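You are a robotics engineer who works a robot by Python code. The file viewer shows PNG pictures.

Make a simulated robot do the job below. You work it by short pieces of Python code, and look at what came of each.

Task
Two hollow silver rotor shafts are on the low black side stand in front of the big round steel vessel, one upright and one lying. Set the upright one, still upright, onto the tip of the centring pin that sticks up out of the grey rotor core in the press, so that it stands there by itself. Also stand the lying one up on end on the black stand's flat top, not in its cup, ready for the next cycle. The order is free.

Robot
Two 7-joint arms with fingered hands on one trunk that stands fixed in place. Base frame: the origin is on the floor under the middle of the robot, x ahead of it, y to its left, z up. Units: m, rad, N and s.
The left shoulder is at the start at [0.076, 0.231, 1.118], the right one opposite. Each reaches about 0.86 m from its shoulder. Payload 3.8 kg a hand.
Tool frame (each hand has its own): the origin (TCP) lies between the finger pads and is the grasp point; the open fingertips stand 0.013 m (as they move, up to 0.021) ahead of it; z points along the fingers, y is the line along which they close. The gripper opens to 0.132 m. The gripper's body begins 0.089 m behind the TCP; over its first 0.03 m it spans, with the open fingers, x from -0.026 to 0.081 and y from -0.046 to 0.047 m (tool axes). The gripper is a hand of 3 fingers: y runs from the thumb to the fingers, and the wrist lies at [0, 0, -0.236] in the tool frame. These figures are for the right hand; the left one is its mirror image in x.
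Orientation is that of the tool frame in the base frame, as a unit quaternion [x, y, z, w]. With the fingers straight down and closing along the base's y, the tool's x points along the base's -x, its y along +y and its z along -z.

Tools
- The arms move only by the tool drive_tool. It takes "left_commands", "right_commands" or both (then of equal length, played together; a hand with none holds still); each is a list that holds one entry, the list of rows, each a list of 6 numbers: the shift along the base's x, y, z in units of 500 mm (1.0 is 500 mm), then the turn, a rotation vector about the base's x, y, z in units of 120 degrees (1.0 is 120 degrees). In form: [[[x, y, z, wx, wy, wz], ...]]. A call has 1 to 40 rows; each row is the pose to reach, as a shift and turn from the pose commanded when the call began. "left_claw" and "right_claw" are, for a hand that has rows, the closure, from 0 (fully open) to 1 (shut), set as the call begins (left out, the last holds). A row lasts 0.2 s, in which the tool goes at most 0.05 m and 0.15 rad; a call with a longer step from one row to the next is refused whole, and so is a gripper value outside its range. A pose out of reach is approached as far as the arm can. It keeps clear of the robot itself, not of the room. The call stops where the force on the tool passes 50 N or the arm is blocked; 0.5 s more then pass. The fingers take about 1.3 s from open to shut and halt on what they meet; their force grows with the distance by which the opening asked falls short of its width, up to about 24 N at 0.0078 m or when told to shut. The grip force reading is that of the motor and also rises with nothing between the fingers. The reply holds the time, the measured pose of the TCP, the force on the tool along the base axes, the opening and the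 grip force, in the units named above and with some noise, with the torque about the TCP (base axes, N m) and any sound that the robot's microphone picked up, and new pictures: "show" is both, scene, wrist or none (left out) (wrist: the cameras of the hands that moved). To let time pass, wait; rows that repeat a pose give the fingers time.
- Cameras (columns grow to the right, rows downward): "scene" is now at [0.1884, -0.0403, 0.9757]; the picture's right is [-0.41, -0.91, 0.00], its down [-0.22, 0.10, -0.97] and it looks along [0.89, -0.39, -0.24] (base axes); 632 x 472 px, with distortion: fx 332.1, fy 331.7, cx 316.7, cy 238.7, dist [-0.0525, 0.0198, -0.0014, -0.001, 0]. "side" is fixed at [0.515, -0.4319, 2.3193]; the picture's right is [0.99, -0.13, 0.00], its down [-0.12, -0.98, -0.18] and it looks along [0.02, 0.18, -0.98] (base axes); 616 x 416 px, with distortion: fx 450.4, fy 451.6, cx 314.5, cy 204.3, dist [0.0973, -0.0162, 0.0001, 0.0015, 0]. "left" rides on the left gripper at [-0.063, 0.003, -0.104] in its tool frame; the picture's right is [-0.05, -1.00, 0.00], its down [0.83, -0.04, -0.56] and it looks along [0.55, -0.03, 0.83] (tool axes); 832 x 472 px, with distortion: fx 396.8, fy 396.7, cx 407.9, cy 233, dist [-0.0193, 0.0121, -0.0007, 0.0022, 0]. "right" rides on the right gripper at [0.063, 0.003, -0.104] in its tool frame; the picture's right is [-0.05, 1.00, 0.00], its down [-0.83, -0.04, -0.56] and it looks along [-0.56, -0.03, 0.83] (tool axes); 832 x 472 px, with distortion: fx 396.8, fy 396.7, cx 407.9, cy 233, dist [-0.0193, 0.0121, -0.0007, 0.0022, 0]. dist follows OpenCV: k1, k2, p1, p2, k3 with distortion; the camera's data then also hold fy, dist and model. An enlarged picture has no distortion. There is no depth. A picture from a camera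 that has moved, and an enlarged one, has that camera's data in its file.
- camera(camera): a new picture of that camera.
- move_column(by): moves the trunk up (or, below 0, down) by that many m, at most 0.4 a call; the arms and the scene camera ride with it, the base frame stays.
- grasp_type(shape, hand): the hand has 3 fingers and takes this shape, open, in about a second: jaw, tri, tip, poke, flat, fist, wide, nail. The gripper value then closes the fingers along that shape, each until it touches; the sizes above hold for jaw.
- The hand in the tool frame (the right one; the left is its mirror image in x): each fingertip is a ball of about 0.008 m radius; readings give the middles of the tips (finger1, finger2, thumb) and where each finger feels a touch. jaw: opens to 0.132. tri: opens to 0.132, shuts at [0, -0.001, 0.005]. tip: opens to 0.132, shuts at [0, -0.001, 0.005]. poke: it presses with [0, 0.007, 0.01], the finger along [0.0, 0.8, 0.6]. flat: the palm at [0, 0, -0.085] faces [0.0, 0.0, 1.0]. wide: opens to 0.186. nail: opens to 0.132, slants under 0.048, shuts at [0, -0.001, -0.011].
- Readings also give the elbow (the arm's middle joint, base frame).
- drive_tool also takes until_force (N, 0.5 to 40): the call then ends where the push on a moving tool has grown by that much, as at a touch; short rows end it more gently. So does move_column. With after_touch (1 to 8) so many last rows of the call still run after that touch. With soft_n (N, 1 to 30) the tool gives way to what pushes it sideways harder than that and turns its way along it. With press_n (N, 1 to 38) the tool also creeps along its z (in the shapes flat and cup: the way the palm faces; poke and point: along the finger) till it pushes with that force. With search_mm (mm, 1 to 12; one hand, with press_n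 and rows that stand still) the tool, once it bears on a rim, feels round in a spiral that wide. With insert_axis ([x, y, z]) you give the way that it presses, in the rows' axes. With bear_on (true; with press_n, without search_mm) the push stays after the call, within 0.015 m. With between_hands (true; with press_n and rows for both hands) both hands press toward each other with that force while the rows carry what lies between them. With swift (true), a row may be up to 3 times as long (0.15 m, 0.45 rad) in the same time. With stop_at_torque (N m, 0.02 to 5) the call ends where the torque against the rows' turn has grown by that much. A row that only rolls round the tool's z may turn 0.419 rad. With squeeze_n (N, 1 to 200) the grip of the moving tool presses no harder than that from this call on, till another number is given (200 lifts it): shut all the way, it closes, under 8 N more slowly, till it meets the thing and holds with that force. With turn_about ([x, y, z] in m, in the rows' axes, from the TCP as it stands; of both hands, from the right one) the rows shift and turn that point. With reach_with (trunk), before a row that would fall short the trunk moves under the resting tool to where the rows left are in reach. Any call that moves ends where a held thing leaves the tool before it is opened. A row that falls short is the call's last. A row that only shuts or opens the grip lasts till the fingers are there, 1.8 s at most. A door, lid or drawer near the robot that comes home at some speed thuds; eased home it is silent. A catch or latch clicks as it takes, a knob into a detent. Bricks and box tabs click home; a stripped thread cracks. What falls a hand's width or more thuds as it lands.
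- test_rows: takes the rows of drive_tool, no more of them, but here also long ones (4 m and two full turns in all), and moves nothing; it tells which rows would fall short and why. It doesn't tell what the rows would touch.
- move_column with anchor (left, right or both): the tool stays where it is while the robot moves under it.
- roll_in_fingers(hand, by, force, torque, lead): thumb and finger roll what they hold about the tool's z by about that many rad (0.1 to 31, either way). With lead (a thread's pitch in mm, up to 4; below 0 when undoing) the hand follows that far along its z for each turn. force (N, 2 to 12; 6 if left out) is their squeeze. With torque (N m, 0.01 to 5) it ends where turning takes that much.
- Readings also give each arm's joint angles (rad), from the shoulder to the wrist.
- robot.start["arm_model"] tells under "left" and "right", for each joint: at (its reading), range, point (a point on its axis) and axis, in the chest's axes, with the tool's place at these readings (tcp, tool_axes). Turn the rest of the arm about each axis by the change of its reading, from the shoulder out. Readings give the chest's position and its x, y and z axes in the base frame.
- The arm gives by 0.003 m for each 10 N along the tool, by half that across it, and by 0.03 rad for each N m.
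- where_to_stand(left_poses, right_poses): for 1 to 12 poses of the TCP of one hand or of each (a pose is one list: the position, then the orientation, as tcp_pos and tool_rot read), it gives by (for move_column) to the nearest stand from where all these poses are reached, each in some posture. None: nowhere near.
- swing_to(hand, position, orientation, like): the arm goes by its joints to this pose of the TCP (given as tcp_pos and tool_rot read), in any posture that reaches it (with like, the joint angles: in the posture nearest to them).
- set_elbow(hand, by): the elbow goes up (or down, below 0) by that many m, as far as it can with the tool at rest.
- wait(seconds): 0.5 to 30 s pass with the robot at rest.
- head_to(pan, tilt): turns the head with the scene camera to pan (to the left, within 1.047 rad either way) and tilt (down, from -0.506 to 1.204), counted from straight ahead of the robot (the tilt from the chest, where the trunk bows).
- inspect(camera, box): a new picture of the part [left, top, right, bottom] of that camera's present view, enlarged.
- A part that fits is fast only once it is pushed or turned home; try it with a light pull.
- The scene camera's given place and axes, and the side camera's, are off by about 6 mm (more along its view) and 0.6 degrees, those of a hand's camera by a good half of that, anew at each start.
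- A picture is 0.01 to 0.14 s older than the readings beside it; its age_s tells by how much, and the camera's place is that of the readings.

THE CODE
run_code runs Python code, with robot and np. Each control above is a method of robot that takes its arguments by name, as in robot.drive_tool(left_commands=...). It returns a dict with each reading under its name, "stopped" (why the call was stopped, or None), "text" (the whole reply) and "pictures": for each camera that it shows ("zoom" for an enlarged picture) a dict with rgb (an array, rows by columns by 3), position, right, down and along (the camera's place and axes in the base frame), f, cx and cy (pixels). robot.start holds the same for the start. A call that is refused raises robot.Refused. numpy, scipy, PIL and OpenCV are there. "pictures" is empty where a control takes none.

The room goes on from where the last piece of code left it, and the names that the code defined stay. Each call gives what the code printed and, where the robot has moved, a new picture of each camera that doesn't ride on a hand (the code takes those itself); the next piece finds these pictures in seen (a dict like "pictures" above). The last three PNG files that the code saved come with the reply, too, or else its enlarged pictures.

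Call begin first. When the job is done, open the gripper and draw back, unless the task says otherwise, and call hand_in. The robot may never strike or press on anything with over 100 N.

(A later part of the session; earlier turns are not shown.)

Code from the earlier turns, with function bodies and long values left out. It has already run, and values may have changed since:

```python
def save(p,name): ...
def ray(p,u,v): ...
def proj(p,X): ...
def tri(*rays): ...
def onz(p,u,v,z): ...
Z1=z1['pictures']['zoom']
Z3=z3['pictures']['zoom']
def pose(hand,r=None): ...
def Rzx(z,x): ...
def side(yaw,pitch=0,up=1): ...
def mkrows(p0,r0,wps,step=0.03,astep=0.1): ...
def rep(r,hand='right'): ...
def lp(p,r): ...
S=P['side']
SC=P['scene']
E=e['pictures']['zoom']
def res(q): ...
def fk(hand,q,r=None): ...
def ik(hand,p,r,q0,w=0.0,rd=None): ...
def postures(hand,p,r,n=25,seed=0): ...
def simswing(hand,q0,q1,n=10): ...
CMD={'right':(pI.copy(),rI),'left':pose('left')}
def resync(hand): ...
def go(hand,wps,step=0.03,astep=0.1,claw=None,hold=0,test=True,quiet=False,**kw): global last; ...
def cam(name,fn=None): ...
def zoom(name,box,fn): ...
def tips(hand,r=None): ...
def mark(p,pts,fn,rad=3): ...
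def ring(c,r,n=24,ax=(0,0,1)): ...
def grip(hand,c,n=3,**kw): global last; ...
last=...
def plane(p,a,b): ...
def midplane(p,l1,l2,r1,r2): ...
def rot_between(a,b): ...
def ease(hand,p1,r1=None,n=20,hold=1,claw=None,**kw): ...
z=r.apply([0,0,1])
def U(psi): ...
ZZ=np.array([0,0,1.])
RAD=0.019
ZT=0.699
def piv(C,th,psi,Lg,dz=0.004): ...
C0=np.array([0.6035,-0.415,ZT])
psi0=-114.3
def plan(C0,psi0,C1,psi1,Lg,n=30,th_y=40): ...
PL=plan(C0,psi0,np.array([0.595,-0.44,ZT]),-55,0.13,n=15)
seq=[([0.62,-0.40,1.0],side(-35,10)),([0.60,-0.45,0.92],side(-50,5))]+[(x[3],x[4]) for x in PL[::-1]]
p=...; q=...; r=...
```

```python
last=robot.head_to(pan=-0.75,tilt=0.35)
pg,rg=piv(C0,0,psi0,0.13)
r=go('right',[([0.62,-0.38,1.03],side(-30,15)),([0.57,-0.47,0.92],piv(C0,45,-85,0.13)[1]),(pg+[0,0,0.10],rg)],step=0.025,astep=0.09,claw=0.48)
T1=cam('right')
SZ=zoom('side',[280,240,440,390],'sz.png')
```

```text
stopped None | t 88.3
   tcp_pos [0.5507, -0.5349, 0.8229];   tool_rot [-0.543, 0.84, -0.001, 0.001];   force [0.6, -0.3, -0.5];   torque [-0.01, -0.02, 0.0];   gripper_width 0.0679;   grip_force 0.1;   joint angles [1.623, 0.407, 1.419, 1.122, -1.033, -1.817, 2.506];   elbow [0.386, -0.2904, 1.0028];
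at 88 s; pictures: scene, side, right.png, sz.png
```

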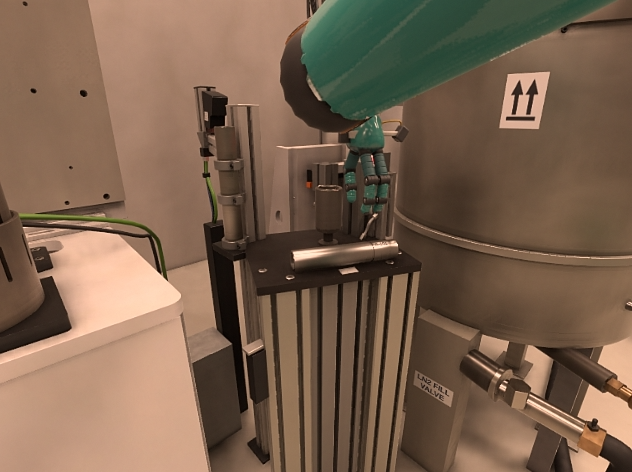

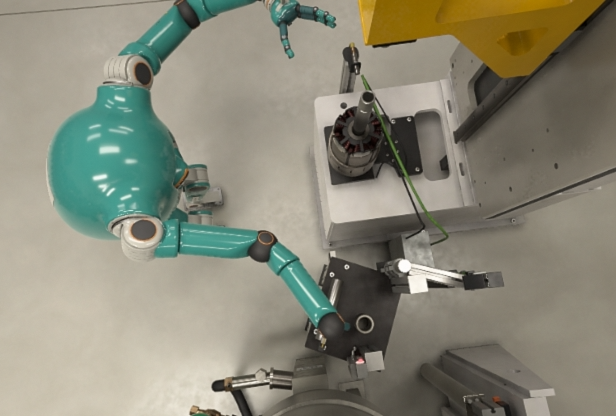

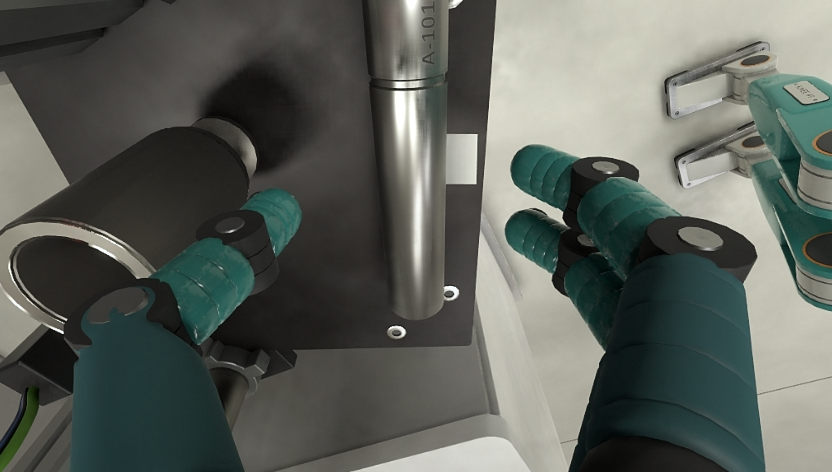

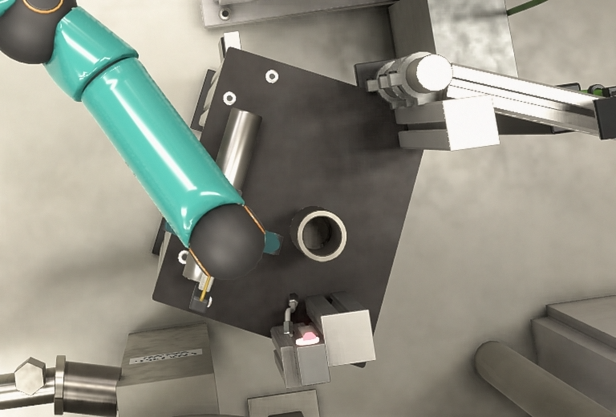

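```python
TZ=zoom('right',[330,0,490,180],'tz.png')
TZ2=zoom('right',[360,240,480,350],'tz2.png')
a=onz(T1,409,80,0.718);b=onz(T1,417,300,0.718);print(a,b,np.degrees(np.arctan2(*(a-b)[[1,0]])))
print('screws',tri(ray(T1,396,331),ray(Z1,57,366),ray(Z3,272,76)),onz(T1,396,331,0.70),onz(T1,451,293,0.70))
print('front edge',onz(T1,496,20,0.70),onz(T1,471,345,0.70),'left edge',onz(T1,296,349,0.70))
```

```text
[ 0.5429 -0.5493  0.718 ] [ 0.6065 -0.4133  0.718 ] -115.07820739523582
screws (array([ 0.642 , -0.3741,  0.7   ]), [0.0029114031908543717, 0.0018403204361234562, 0.003734556908188226]) [ 0.6449 -0.3748  0.7   ] [ 0.5876 -0.3927  0.7   ]
front edge [ 0.4924 -0.5514  0.7   ] [ 0.5965 -0.3309  0.7   ] left edge [ 0.7324 -0.394   0.7   ]
at 88 s; pictures: tz.png, tz2.png
```

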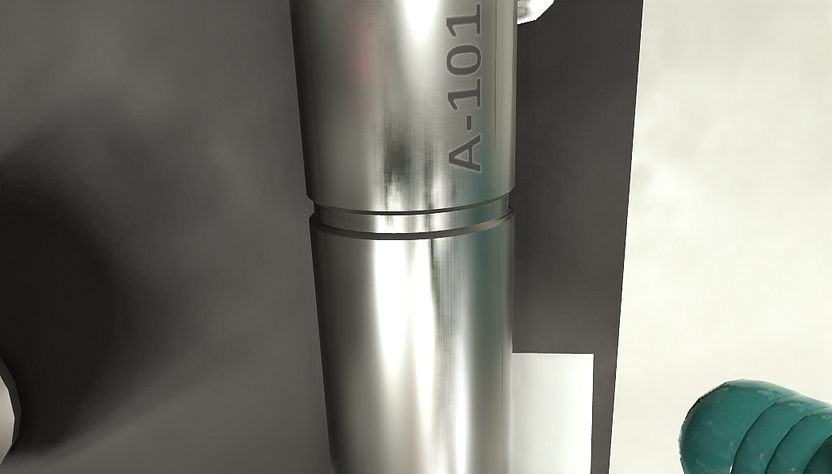

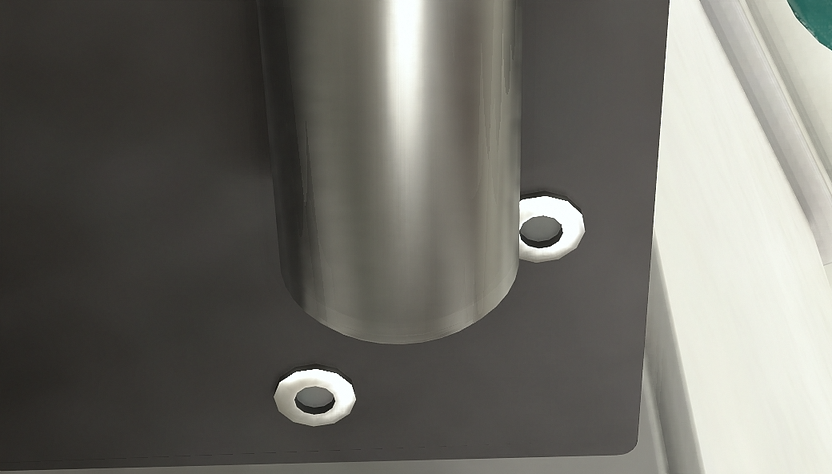

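```python
gv=onz(TZ,412,203,0.718);ft=onz(TZ2,398,344,0.7365);print(gv,ft,np.linalg.norm((gv-ft)[:2]))
psi0=float(np.degrees(np.arctan2(*(gv-ft)[[1,0]])));print(psi0)
C0=np.array([ft[0],ft[1],ZT])
Lg=0.130
pg,rg=piv(C0,0,psi0,Lg,dz=0.004);print(pg)
go('right',[(pg+[0,0,0.035],rg)],step=0.015,hold=1)
T2=cam('right')
mark(T2,np.vstack([tips('right')]+[ring(C0+[0,0,RAD]+U(psi0)*l,RAD,ax=U(psi0)) for l in (0,0.153)]),'m.png',2)
```

```text
[ 0.5425 -0.5508  0.718 ] [ 0.608  -0.4129  0.7365] 0.15262611304308712
-115.37957864216489
[ 0.5522 -0.5304  0.722 ]
stopped None | t 89.7
   tcp_pos [0.5526, -0.5317, 0.7558];   tool_rot [-0.535, 0.845, -0.002, 0.001];   force [0.0, -0.1, 0.5];   torque [0.02, 0.01, 0.04];   gripper_width 0.0679;   grip_force 0.0;   joint angles [1.538, 0.379, 1.471, 1.059, -0.972, -1.698, 2.569];   elbow [0.3754, -0.2886, 0.9729];
at 90 s; pictures: scene, side, right.png, m.png
```

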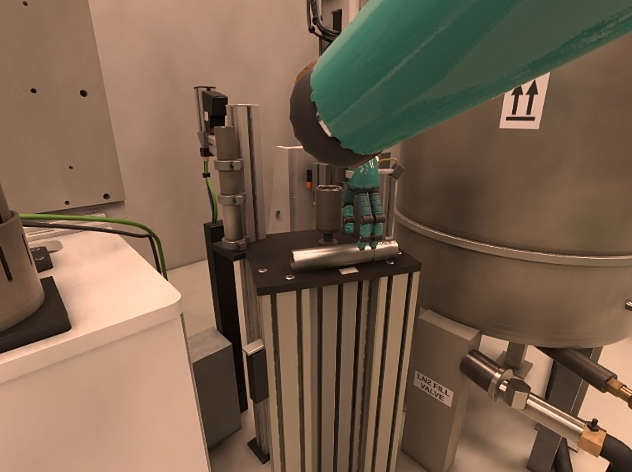

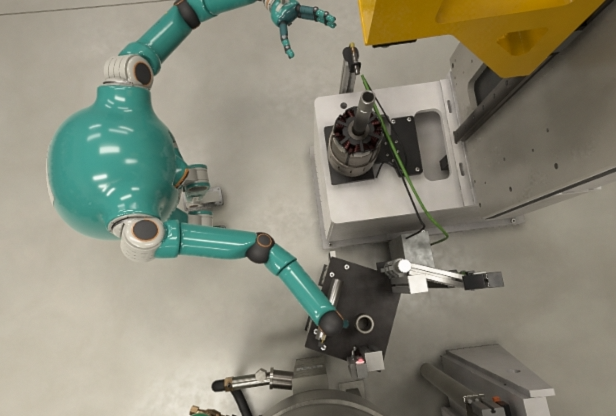

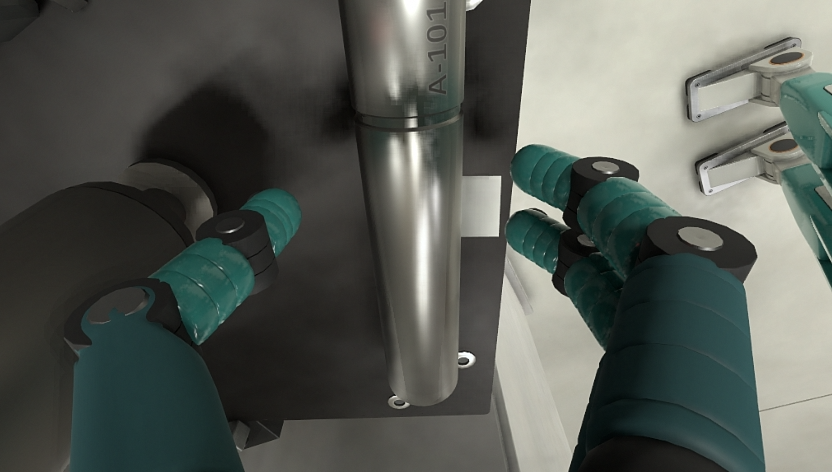

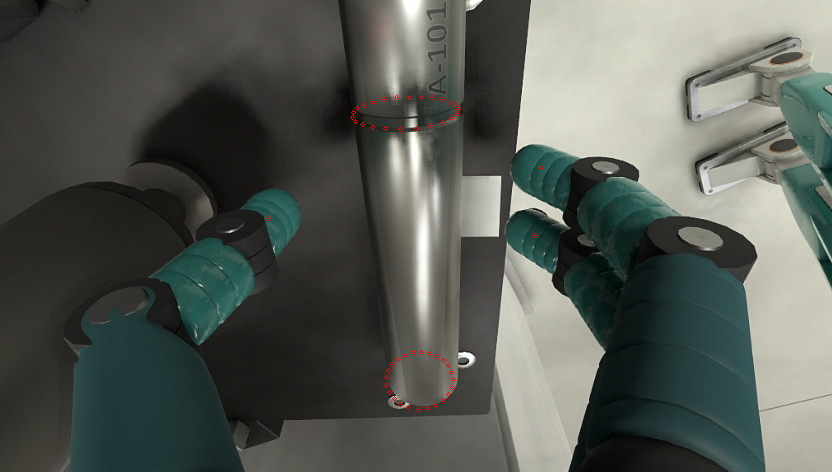

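```python
go('right',[(pg,rg)],step=0.005,until_force=3)
T3=cam('right')
C1=np.array([0.597,-0.440,ZT])
PL=plan(C0,psi0,C1,-55,Lg,n=36,th_y=40)
rows=mkrows(*CMD['right'],[(x[3],x[4]) for x in PL[1:]],step=0.05,astep=0.15)
print(len(rows),robot.test_rows(right_commands=[rows])['text'])
cup=np.array([0.662,-0.564])
def dcup(P,rad):
    P=np.atleast_2d(P);h=np.maximum(np.linalg.norm(P[:,:2]-cup,axis=1)-0.029,0);v=np.maximum(P[:,2]-0.828,0)
    return float(np.min(np.hypot(h,v))-rad)
handpts=np.array([[0,-0.027,0.005],[0,-0.045,-0.012],[0,-0.058,-0.04],[0,-0.035,-0.08],[0.012,0.06,-0.04],[-0.012,0.06,-0.04]])
for th,ps,C,p,r in PL[::3]:
    sh=p+r.apply([[l,0,0.004] for l in np.linspace(-Lg,0.207-Lg,20)])
    print(round(th),round(ps),p.round(3),'shaft-cup %.3f hand-cup %.3f cam-cup %.3f block z %.3f'%(dcup(sh,RAD),dcup(p+r.apply(handpts),0.013),dcup(p+r.apply([0.07,0,-0.11]),0.03),(p+r.apply([-0.06,0,-0.09]))[2]))
```

```text
stopped None | t 91.7
   tcp_pos [0.5519, -0.531, 0.7221];   tool_rot [-0.535, 0.845, -0.002, 0.001];   force [0.1, 0.5, -0.1];   torque [0.03, -0.03, -0.02];   gripper_width 0.0679;   grip_force 0.2;   joint angles [1.494, 0.374, 1.494, 1.011, -0.942, -1.634, 2.594];   elbow [0.3656, -0.2957, 0.9564];
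36 every row is in reach
right fingertips at the last pose, as now bent (base frame): [[0.553, -0.451, 0.841], [0.553, -0.45, 0.817], [0.622, -0.4, 0.829]]
0 -115 [ 0.552 -0.53   0.722] shaft-cup 0.066 hand-cup 0.016 cam-cup 0.084 block z 0.812
8 -115 [ 0.553 -0.529  0.739] shaft-cup 0.066 hand-cup 0.014 cam-cup 0.078 block z 0.820
15 -115 [ 0.555 -0.526  0.755] shaft-cup 0.065 hand-cup 0.013 cam-cup 0.078 block z 0.826
22 -115 [ 0.558 -0.52   0.77 ] shaft-cup 0.065 hand-cup 0.014 cam-cup 0.082 block z 0.830
30 -115 [ 0.561 -0.513  0.784] shaft-cup 0.065 hand-cup 0.017 cam-cup 0.090 block z 0.832
38 -115 [ 0.565 -0.505  0.796] shaft-cup 0.065 hand-cup 0.024 cam-cup 0.101 block z 0.831
45 -114 [ 0.571 -0.495  0.807] shaft-cup 0.063 hand-cup 0.032 cam-cup 0.112 block z 0.828
52 -109 [ 0.582 -0.486  0.816] shaft-cup 0.057 hand-cup 0.038 cam-cup 0.124 block z 0.823
60 -100 [ 0.593 -0.475  0.823] shaft-cup 0.055 hand-cup 0.049 cam-cup 0.141 block z 0.816
68 -89 [ 0.6   -0.462  0.828] shaft-cup 0.063 hand-cup 0.062 cam-cup 0.161 block z 0.807
75 -77 [ 0.601 -0.447  0.831] shaft-cup 0.078 hand-cup 0.081 cam-cup 0.184 block z 0.796
82 -65 [ 0.595 -0.432  0.831] shaft-cup 0.095 hand-cup 0.102 cam-cup 0.205 block z 0.783
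90 -55 [ 0.584 -0.421  0.829] shaft-cup 0.111 hand-cup 0.121 cam-cup 0.224 block z 0.769
at 92 s; pictures: scene, side, right.png
```

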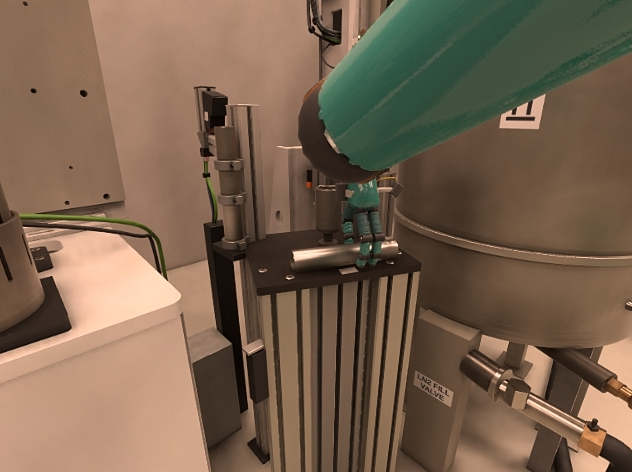

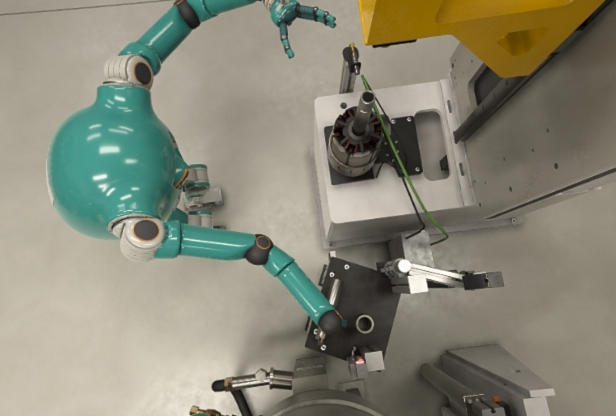

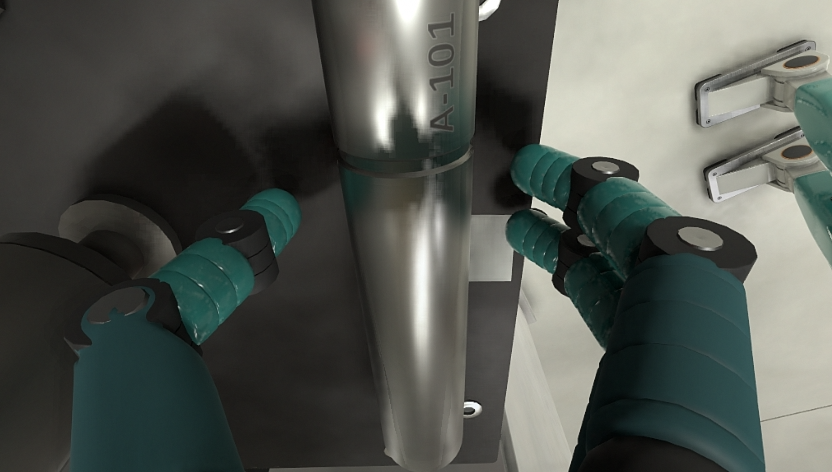

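```python
go('right',[(pg+[0,0,-0.0015]+rg.apply([0,0.0005,0]),rg)],step=0.001,hold=1)
grip('right',1.0,n=8,squeeze_n=5);print(last.get('right_touch'),last.get('right_mean force'))
T4=cam('right','t4.png')
grip('right',1.0,n=5,squeeze_n=200);print(last.get('right_touch'),last.get('right_mean force'))
T5=cam('right','t5.png')
zoom('scene',[280,190,430,300],'s1.png')
```

```text
stopped None | t 92.3
   tcp_pos [0.552, -0.5293, 0.7214];   tool_rot [-0.535, 0.845, -0.002, 0.001];   force [1.3, -0.4, -0.4];   torque [0.01, -0.03, 0.0];   gripper_width 0.0679;   grip_force 0.1;   joint angles [1.491, 0.374, 1.496, 1.007, -0.941, -1.628, 2.595];   elbow [0.3683, -0.2939, 0.9543];
stopped None | t 95.5
   tcp_pos [0.5517, -0.5293, 0.7212];   tool_rot [-0.535, 0.845, -0.002, 0.001];   force [-0.5, 0.2, 0.9];   torque [0.01, -0.03, 0.02];   gripper_width 0.035;   grip_force 4.9;   joint angles [1.491, 0.374, 1.496, 1.007, -0.941, -1.628, 2.595];   elbow [0.3683, -0.2939, 0.9543];
  tips [[0.0116, 0.0253, 0.0058], [-0.0119, 0.0259, 0.0048], [0.0002, -0.0259, 0.0033]]
[[0.0108, 0.02, 0.0039], [-0.0118, 0.0202, 0.0035], [0.0003, -0.0199, 0.0035]] [-0.44, 0.12, -0.04]
stopped None | t 97.1
   tcp_pos [0.5518, -0.5319, 0.72];   tool_rot [-0.535, 0.845, -0.002, 0.001];   force [0.3, -0.5, -1.1];   torque [-0.01, -0.03, -0.01];   gripper_width 0.0352;   grip_force 23.2;   joint angles [1.491, 0.372, 1.496, 1.007, -0.941, -1.627, 2.595];   elbow [0.3652, -0.2951, 0.9576];
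  tips [[0.0116, 0.0248, 0.0049], [-0.0119, 0.0259, 0.0048], [-0.0004, -0.0256, 0.0035]]
[[0.0114, 0.02, 0.0038], [-0.0118, 0.0216, 0.0035], [-0.0001, -0.0187, 0.0017]] [-0.38, 0.33, -0.4]
at 97 s; pictures: scene, side, t4.png, t5.png, s1.png
```

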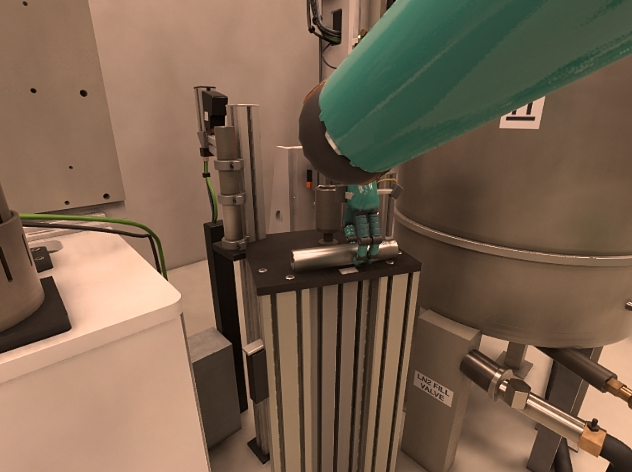

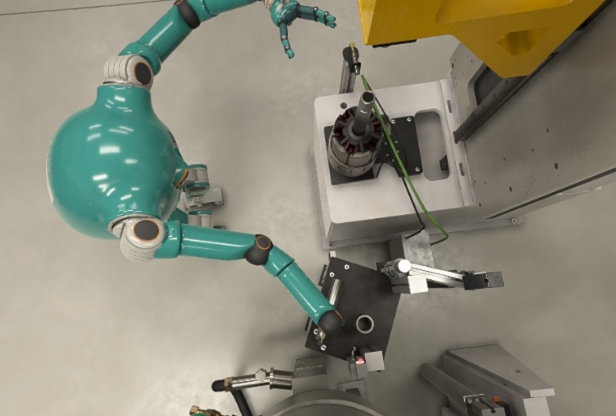

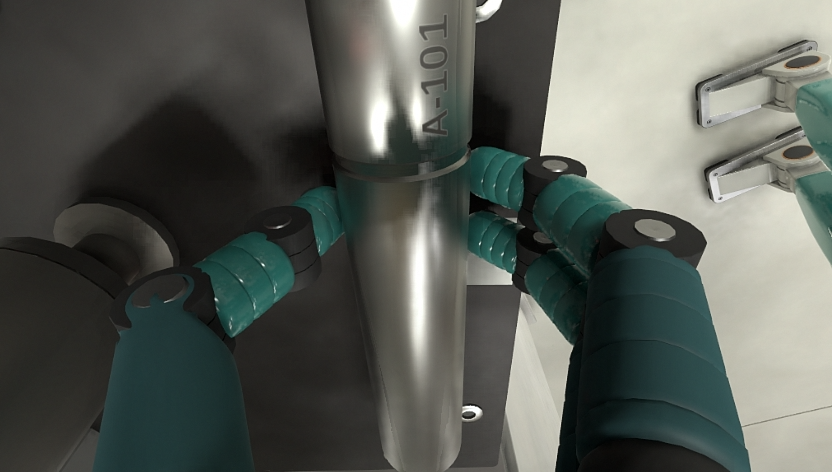

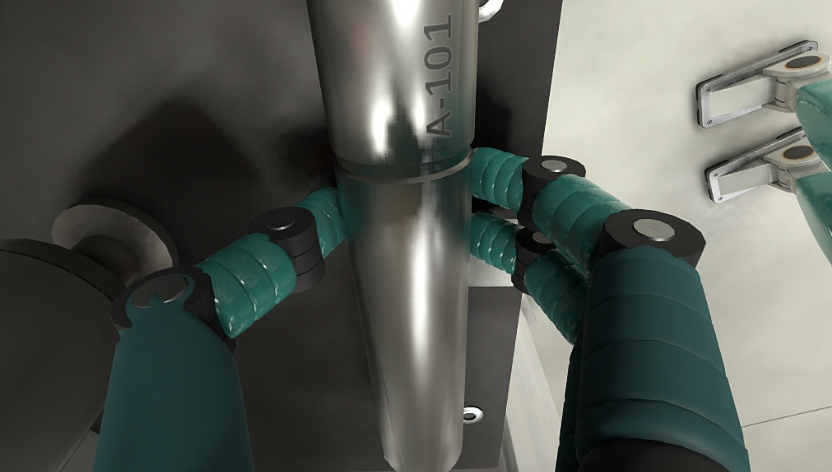

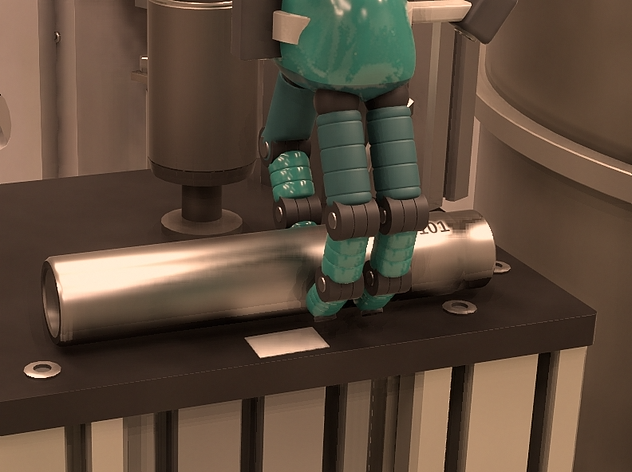

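```python
def pth(th,Lg_=None,dz=0.0025):
    t=th/90;k=np.clip((th-40)/50,0,1);k=k*k*(3-2*k)*0.5+0.5*k*k
    return piv(C0+(C1-C0)*t,th,psi0+(-55-psi0)*k,Lg_ or Lg,dz)
def tipto(a,b,n,**kw):
    ths=[a+(b-a)*(lambda t:0.6*t*t*(3-2*t)+0.4*t)(i/n) for i in range(1,n+1)]
    return go('right',[pth(t,**kw) for t in ths],step=0.05,astep=0.15,hold=2)
tipto(0,15,8);print(last.get('right_touch'),last.get('right_mean force'))
T6=cam('right','t6.png')
zoom('scene',[270,170,430,290],'s1.png')
```

```text
stopped None | t 99.9
   tcp_pos [0.5542, -0.5277, 0.7529];   tool_rot [-0.532, 0.836, -0.071, -0.11];   force [0.6, -0.4, -7.6];   torque [0.02, -0.06, -0.04];   gripper_width 0.0352;   grip_force 24.1;   joint angles [1.501, 0.271, 1.33, 1.073, -1.107, -1.618, 2.691];   elbow [0.3726, -0.2578, 0.9515];
[[0.0116, 0.0202, 0.0035], [-0.012, 0.0219, 0.0043], [0.0007, -0.0192, 0.0033]] [0.39, 0.61, -7.64]
at 100 s; pictures: scene, side, t6.png, s1.png
```

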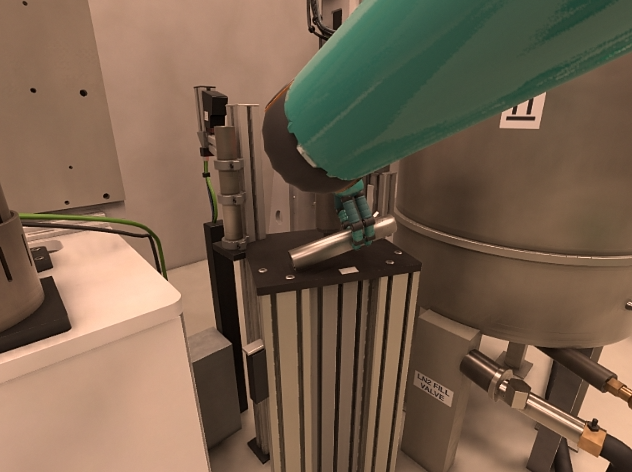

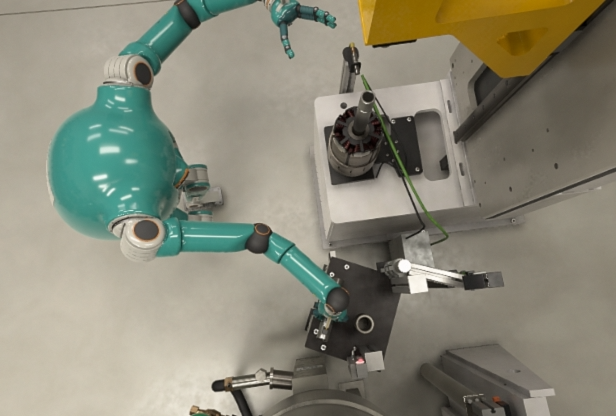

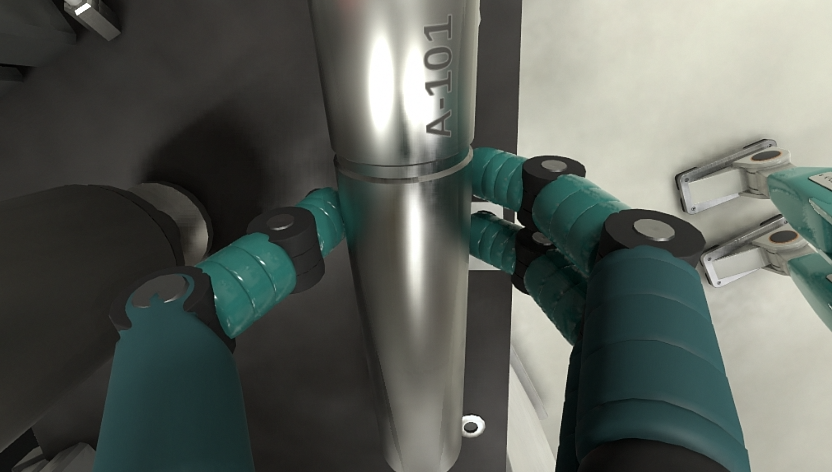

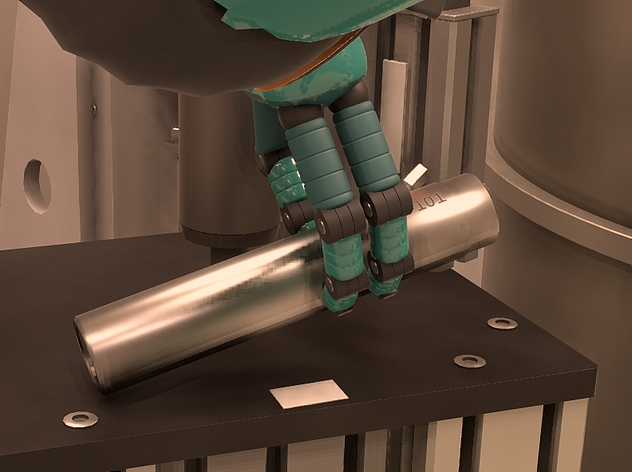

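```python
tipto(15,55,18);print(last.get('right_touch'),last.get('right_mean force'))
T7=cam('right','t7.png')
zoom('scene',[240,160,420,295],'s1.png')
```

```text
stopped None | t 104.0
   tcp_pos [0.5856, -0.4851, 0.8188];   tool_rot [-0.534, 0.708, -0.277, -0.37];   force [0.5, -0.2, -7.8];   torque [0.03, 0.01, -0.01];   gripper_width 0.0351;   grip_force 24.1;   joint angles [1.454, 0.091, 0.934, 0.939, -1.555, -1.578, 2.946];   elbow [0.3576, -0.2008, 0.9305];
[[0.0121, 0.0196, 0.0029], [-0.0122, 0.0192, 0.0042], [-0.0005, -0.0191, 0.003]] [-0.25, 0.6, -7.32]
at 104 s; pictures: scene, side, t7.png, s1.png
```

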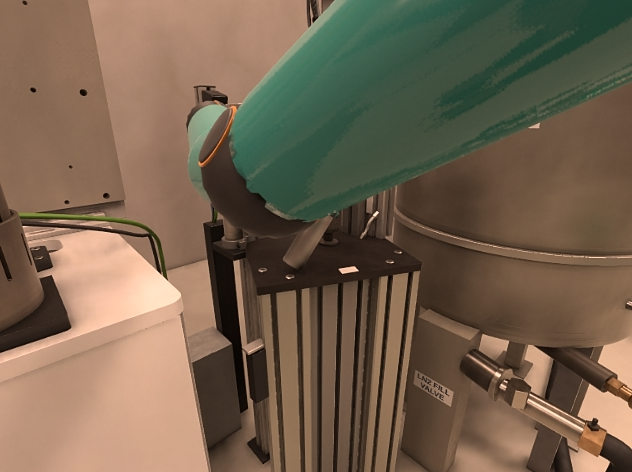

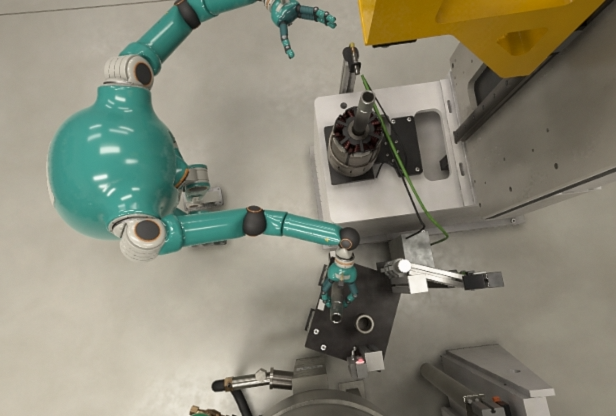

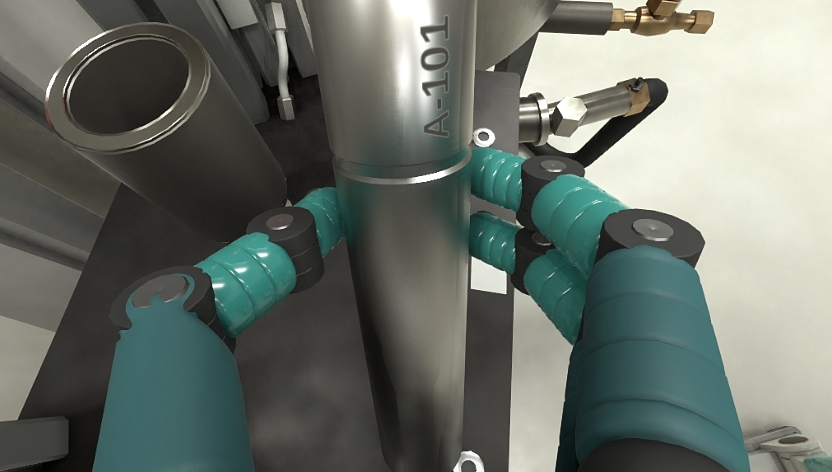

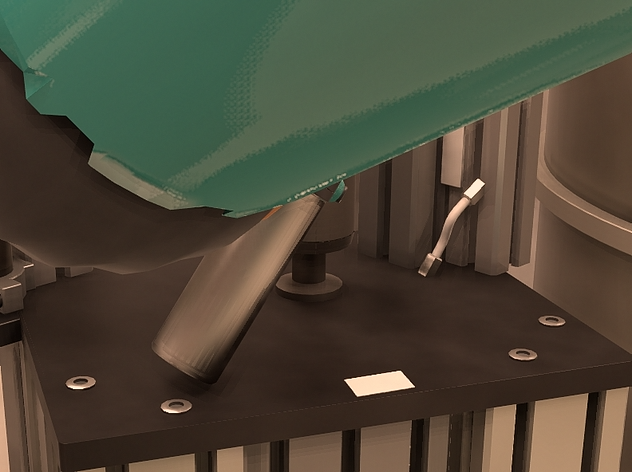

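```python
tipto(55,76,11);print(last.get('right_touch'),last.get('right_mean force'))
T8=cam('right','t8.png')
wps=[]
for i in range(1,11):
    t=i/10;t=0.6*t*t*(3-2*t)+0.4*t
    p,r=pth(76+14*t);wps.append((p+np.array([0.008,-0.015,0])*t+[0,0,0.005*t*t],r))
go('right',wps,step=0.05,astep=0.15,hold=2);print(last.get('right_touch'),last.get('right_mean force'))
T9=cam('right','t9.png')
S1=zoom('scene',[220,140,400,290],'s1.png')
```

```text
stopped None | t 106.7
   tcp_pos [0.6023, -0.4484, 0.831];   tool_rot [0.625, -0.48, 0.489, 0.374];   force [0.4, 0.0, -5.0];   torque [0.05, -0.08, -0.01];   gripper_width 0.0352;   grip_force 23.9;   joint angles [1.08, -0.178, 0.654, 1.421, -1.621, -1.105, 2.71];   elbow [0.2579, -0.15, 0.8401];
[[0.012, 0.0197, 0.0041], [-0.0105, 0.0203, 0.003], [-0.0007, -0.0191, 0.0029]] [0.58, 0.28, -5.02]
stopped None | t 109.2
   tcp_pos [0.5912, -0.4389, 0.833];   tool_rot [0.629, -0.322, 0.628, 0.327];   force [-0.2, 0.0, -9.7];   torque [-0.01, -0.01, -0.02];   gripper_width 0.0347;   grip_force 24.1;   joint angles [0.726, -0.157, 0.447, 1.66, -1.555, -0.724, 2.745];   elbow [0.1711, -0.1769, 0.7841];
[[0.0106, 0.0198, 0.0033], [-0.0113, 0.0197, 0.0027], [0.0004, -0.0198, 0.0021]] [0.02, -0.15, -9.17]
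at 109 s; pictures: scene, side, t8.png, t9.png, s1.png
```

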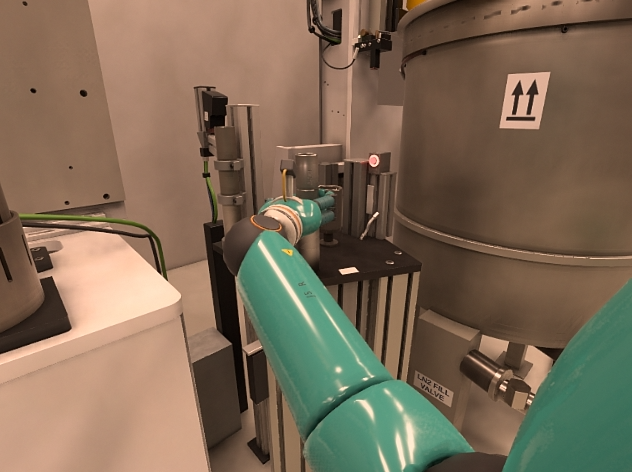

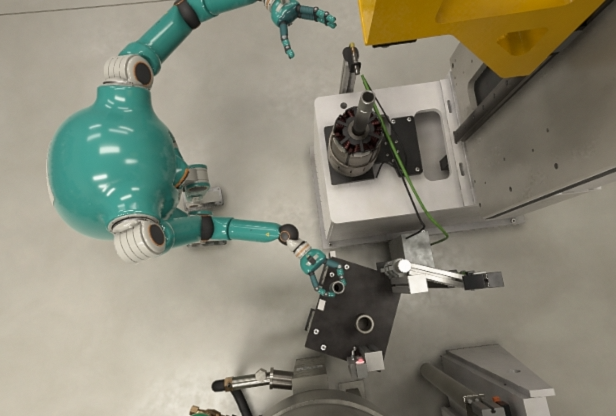

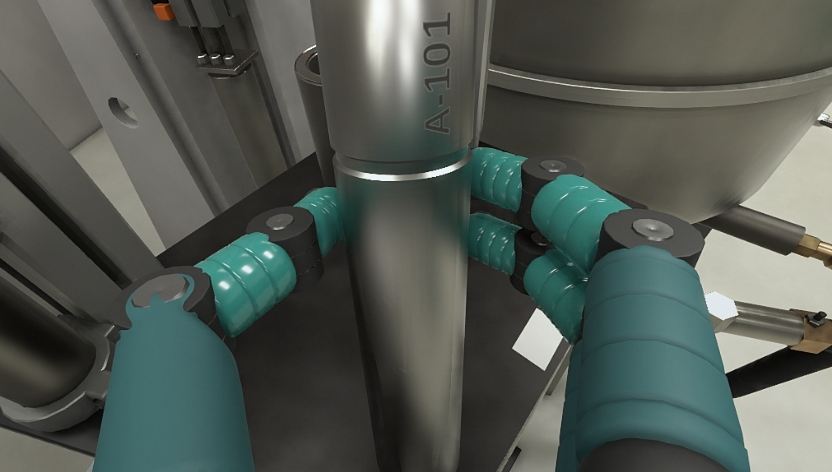

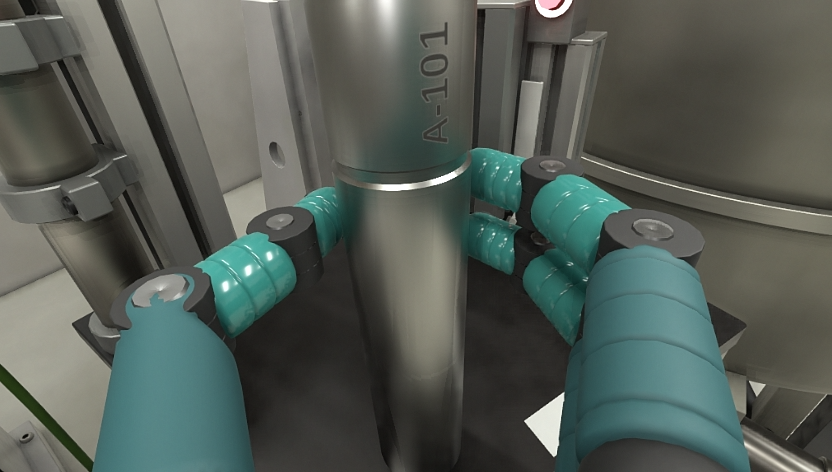

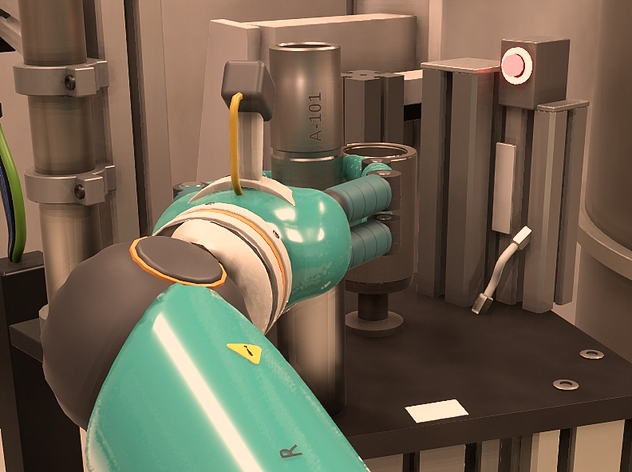

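```python
p,r=CMD['right']
ease('right',p+[0.018,-0.019,0.004],r,n=8);print(last.get('right_touch'),last.get('right_mean force'))
T10=cam('right','t10.png')
SZ=zoom('side',[300,250,390,340],'sz.png')
print(proj(cam('left','l.png'),[[0.612,-0.46,0.70],[0.612,-0.46,0.91]]))
LZ=zoom('left',[520,180,660,330],'lz.png')
S1=zoom('scene',[240,140,400,290],'s1.png')
```

```text
stopped None | t 111.1
   tcp_pos [0.6108, -0.457, 0.8389];   tool_rot [0.628, -0.324, 0.628, 0.324];   force [0.7, -0.4, -10.0];   torque [-0.02, 0.02, -0.02];   gripper_width 0.0347;   grip_force 23.5;   joint angles [0.78, -0.105, 0.482, 1.6, -1.517, -0.716, 2.74];   elbow [0.1873, -0.1907, 0.7886];
[[0.0107, 0.0199, 0.003], [-0.0117, 0.0196, 0.0027], [-0.0001, -0.0197, 0.0019]] None
[[564.0616 316.5119]
 [586.1448 228.7943]]
at 111 s; pictures: scene, side, l.png, lz.png, s1.png
```

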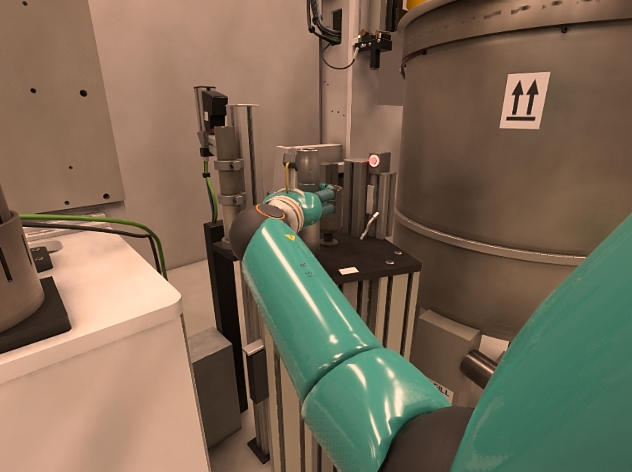

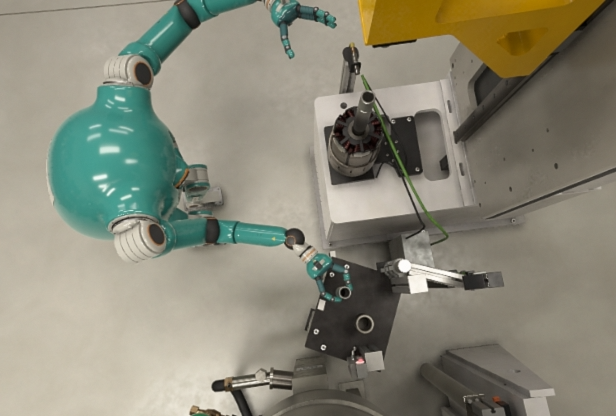

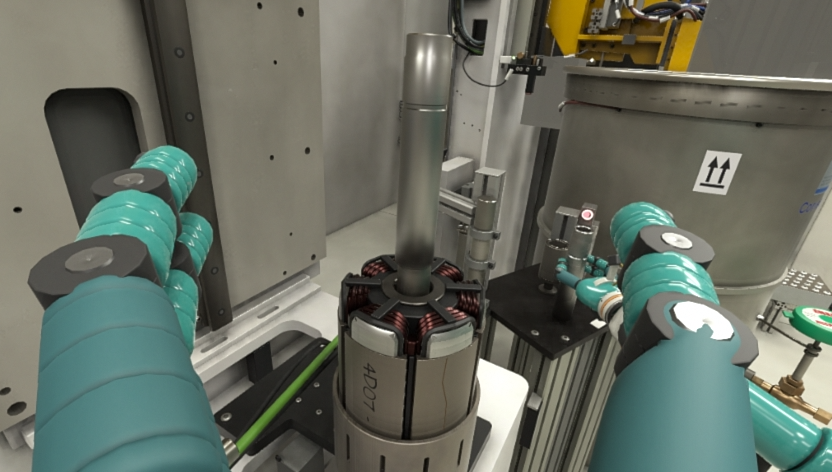

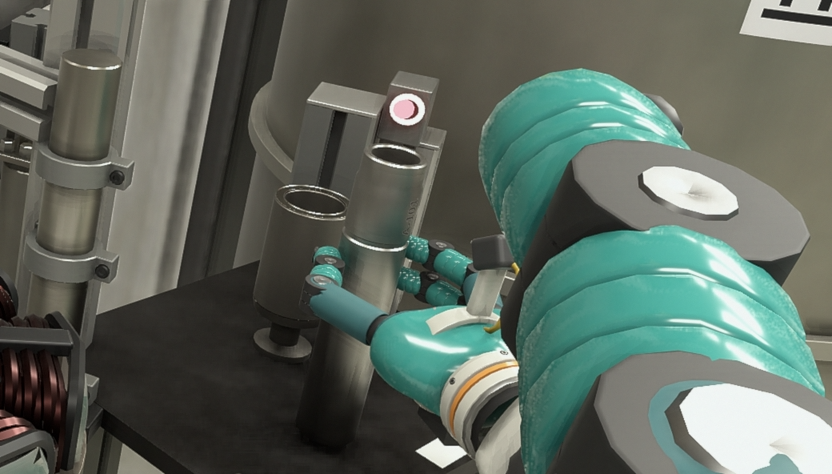

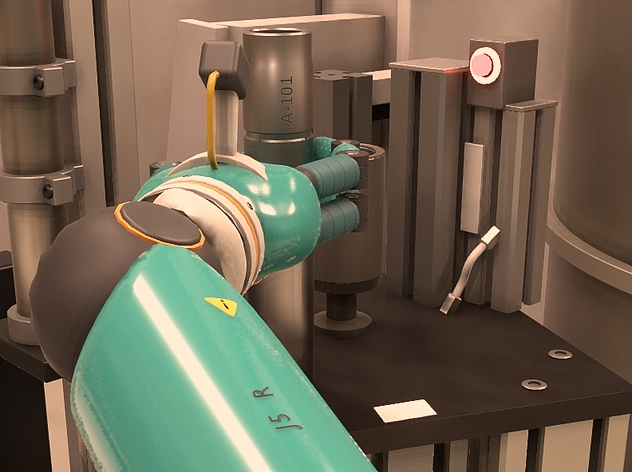

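```python
n1=plane(S1,(312,60),(313,360))
n2=midplane(LZ,(344,232),(297,420),(406,245),(356,432))
ax=np.cross(n1,n2);ax/=np.linalg.norm(ax)*np.sign(ax[2]);print('axis',ax,np.degrees(ax[:2]))
if np.degrees(np.linalg.norm(ax[:2]))<3:
    p,r=CMD['right']
    go('right',[(p+[0,0,-0.014],None)],step=0.001,until_force=6)
    last=robot.wait(seconds=0.5);rep(last);print(last.get('right_touch'))
T11=cam('right','t11.png')
LZ=zoom('left',[520,210,620,330],'lz.png')
```

```text
axis [-0.01    0.0175  0.9998] [-0.5728  1.0038]
(resync) [ 0.0015 -0.0011  0.0081]
stopped stopped in row 12 (right hand): the force on the tool changed by as much as was asked; the commanded pose now lies on the row's line, as far along as the tool got | t 114.0
   tcp_pos [0.6122, -0.4575, 0.8321];   tool_rot [0.628, -0.325, 0.629, 0.323];   force [0.0, -0.4, -6.2];   torque [0.07, -0.02, -0.01];   gripper_width 0.0347;   grip_force 23.4;   joint angles [0.777, -0.098, 0.478, 1.581, -1.531, -0.716, 2.77];   elbow [0.1862, -0.1914, 0.7881];
stopped None | t 114.5
   tcp_pos [0.6122, -0.4575, 0.8322];   tool_rot [0.628, -0.325, 0.629, 0.323];   force [0.8, -0.3, -5.8];   torque [-0.03, -0.01, 0.0];   gripper_width 0.0347;   grip_force 23.9;   joint angles [0.777, -0.098, 0.478, 1.581, -1.531, -0.716, 2.77];   elbow [0.1862, -0.1914, 0.7881];
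[[0.0104, 0.0203, 0.0027], [-0.0118, 0.0203, 0.0026], [0.0006, -0.0191, 0.0031]]
at 114 s; pictures: scene, side, t11.png, lz.png
```

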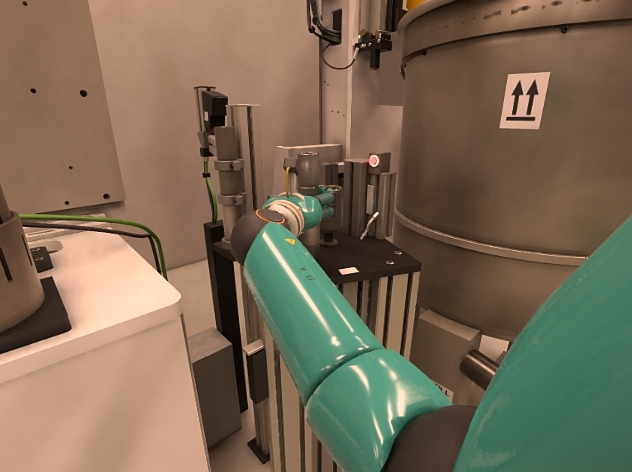

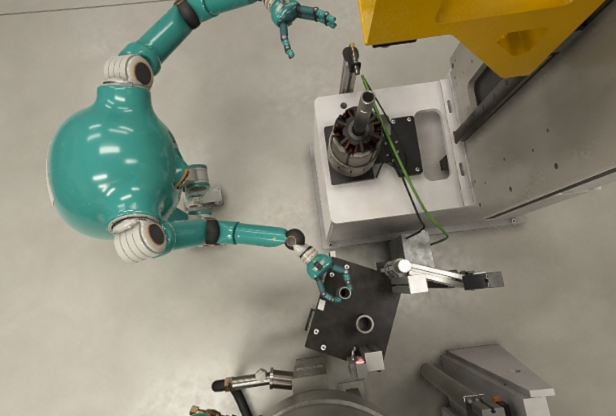

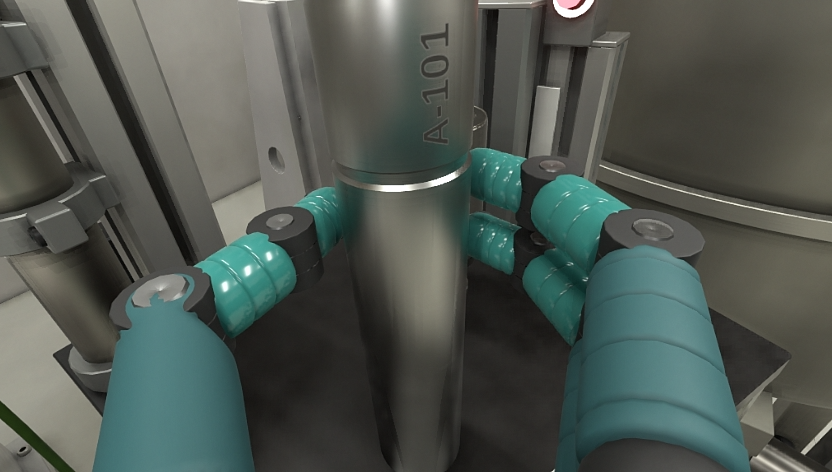

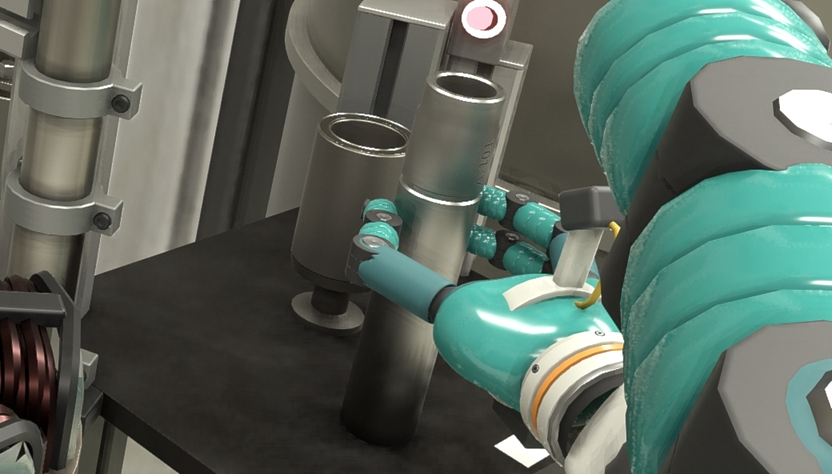

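```python
p,r=CMD['right']
go('right',[(p+[0,0,-0.0015],None)],step=0.0005,hold=3)
print(last.get('right_mean force'))
if last['right_mean force'][2]>-4.5 and abs(last['right_mean force'][0])<2.5 and abs(last['right_mean force'][1])<2.5:
    grip('right',0.69,n=5);print(last.get('right_mean force'),last.get('right_touch'))
    grip('right',0.45,n=5);print(last.get('right_mean force'),last.get('right_touch'))
T12=cam('right','t12.png')
LZ=zoom('left',[520,210,620,330],'lz.png')
```

```text
stopped None | t 115.8
   tcp_pos [0.6119, -0.4572, 0.8321];   tool_rot [0.628, -0.324, 0.629, 0.324];   force [0.8, -1.2, -5.8];   torque [0.01, -0.03, 0.03];   gripper_width 0.0347;   grip_force 24.4;   joint angles [0.775, -0.098, 0.478, 1.581, -1.532, -0.716, 2.773];   elbow [0.1862, -0.1914, 0.7881];
[0.76, -0.58, -4.88]
at 116 s; pictures: scene, side, t12.png, lz.png
```

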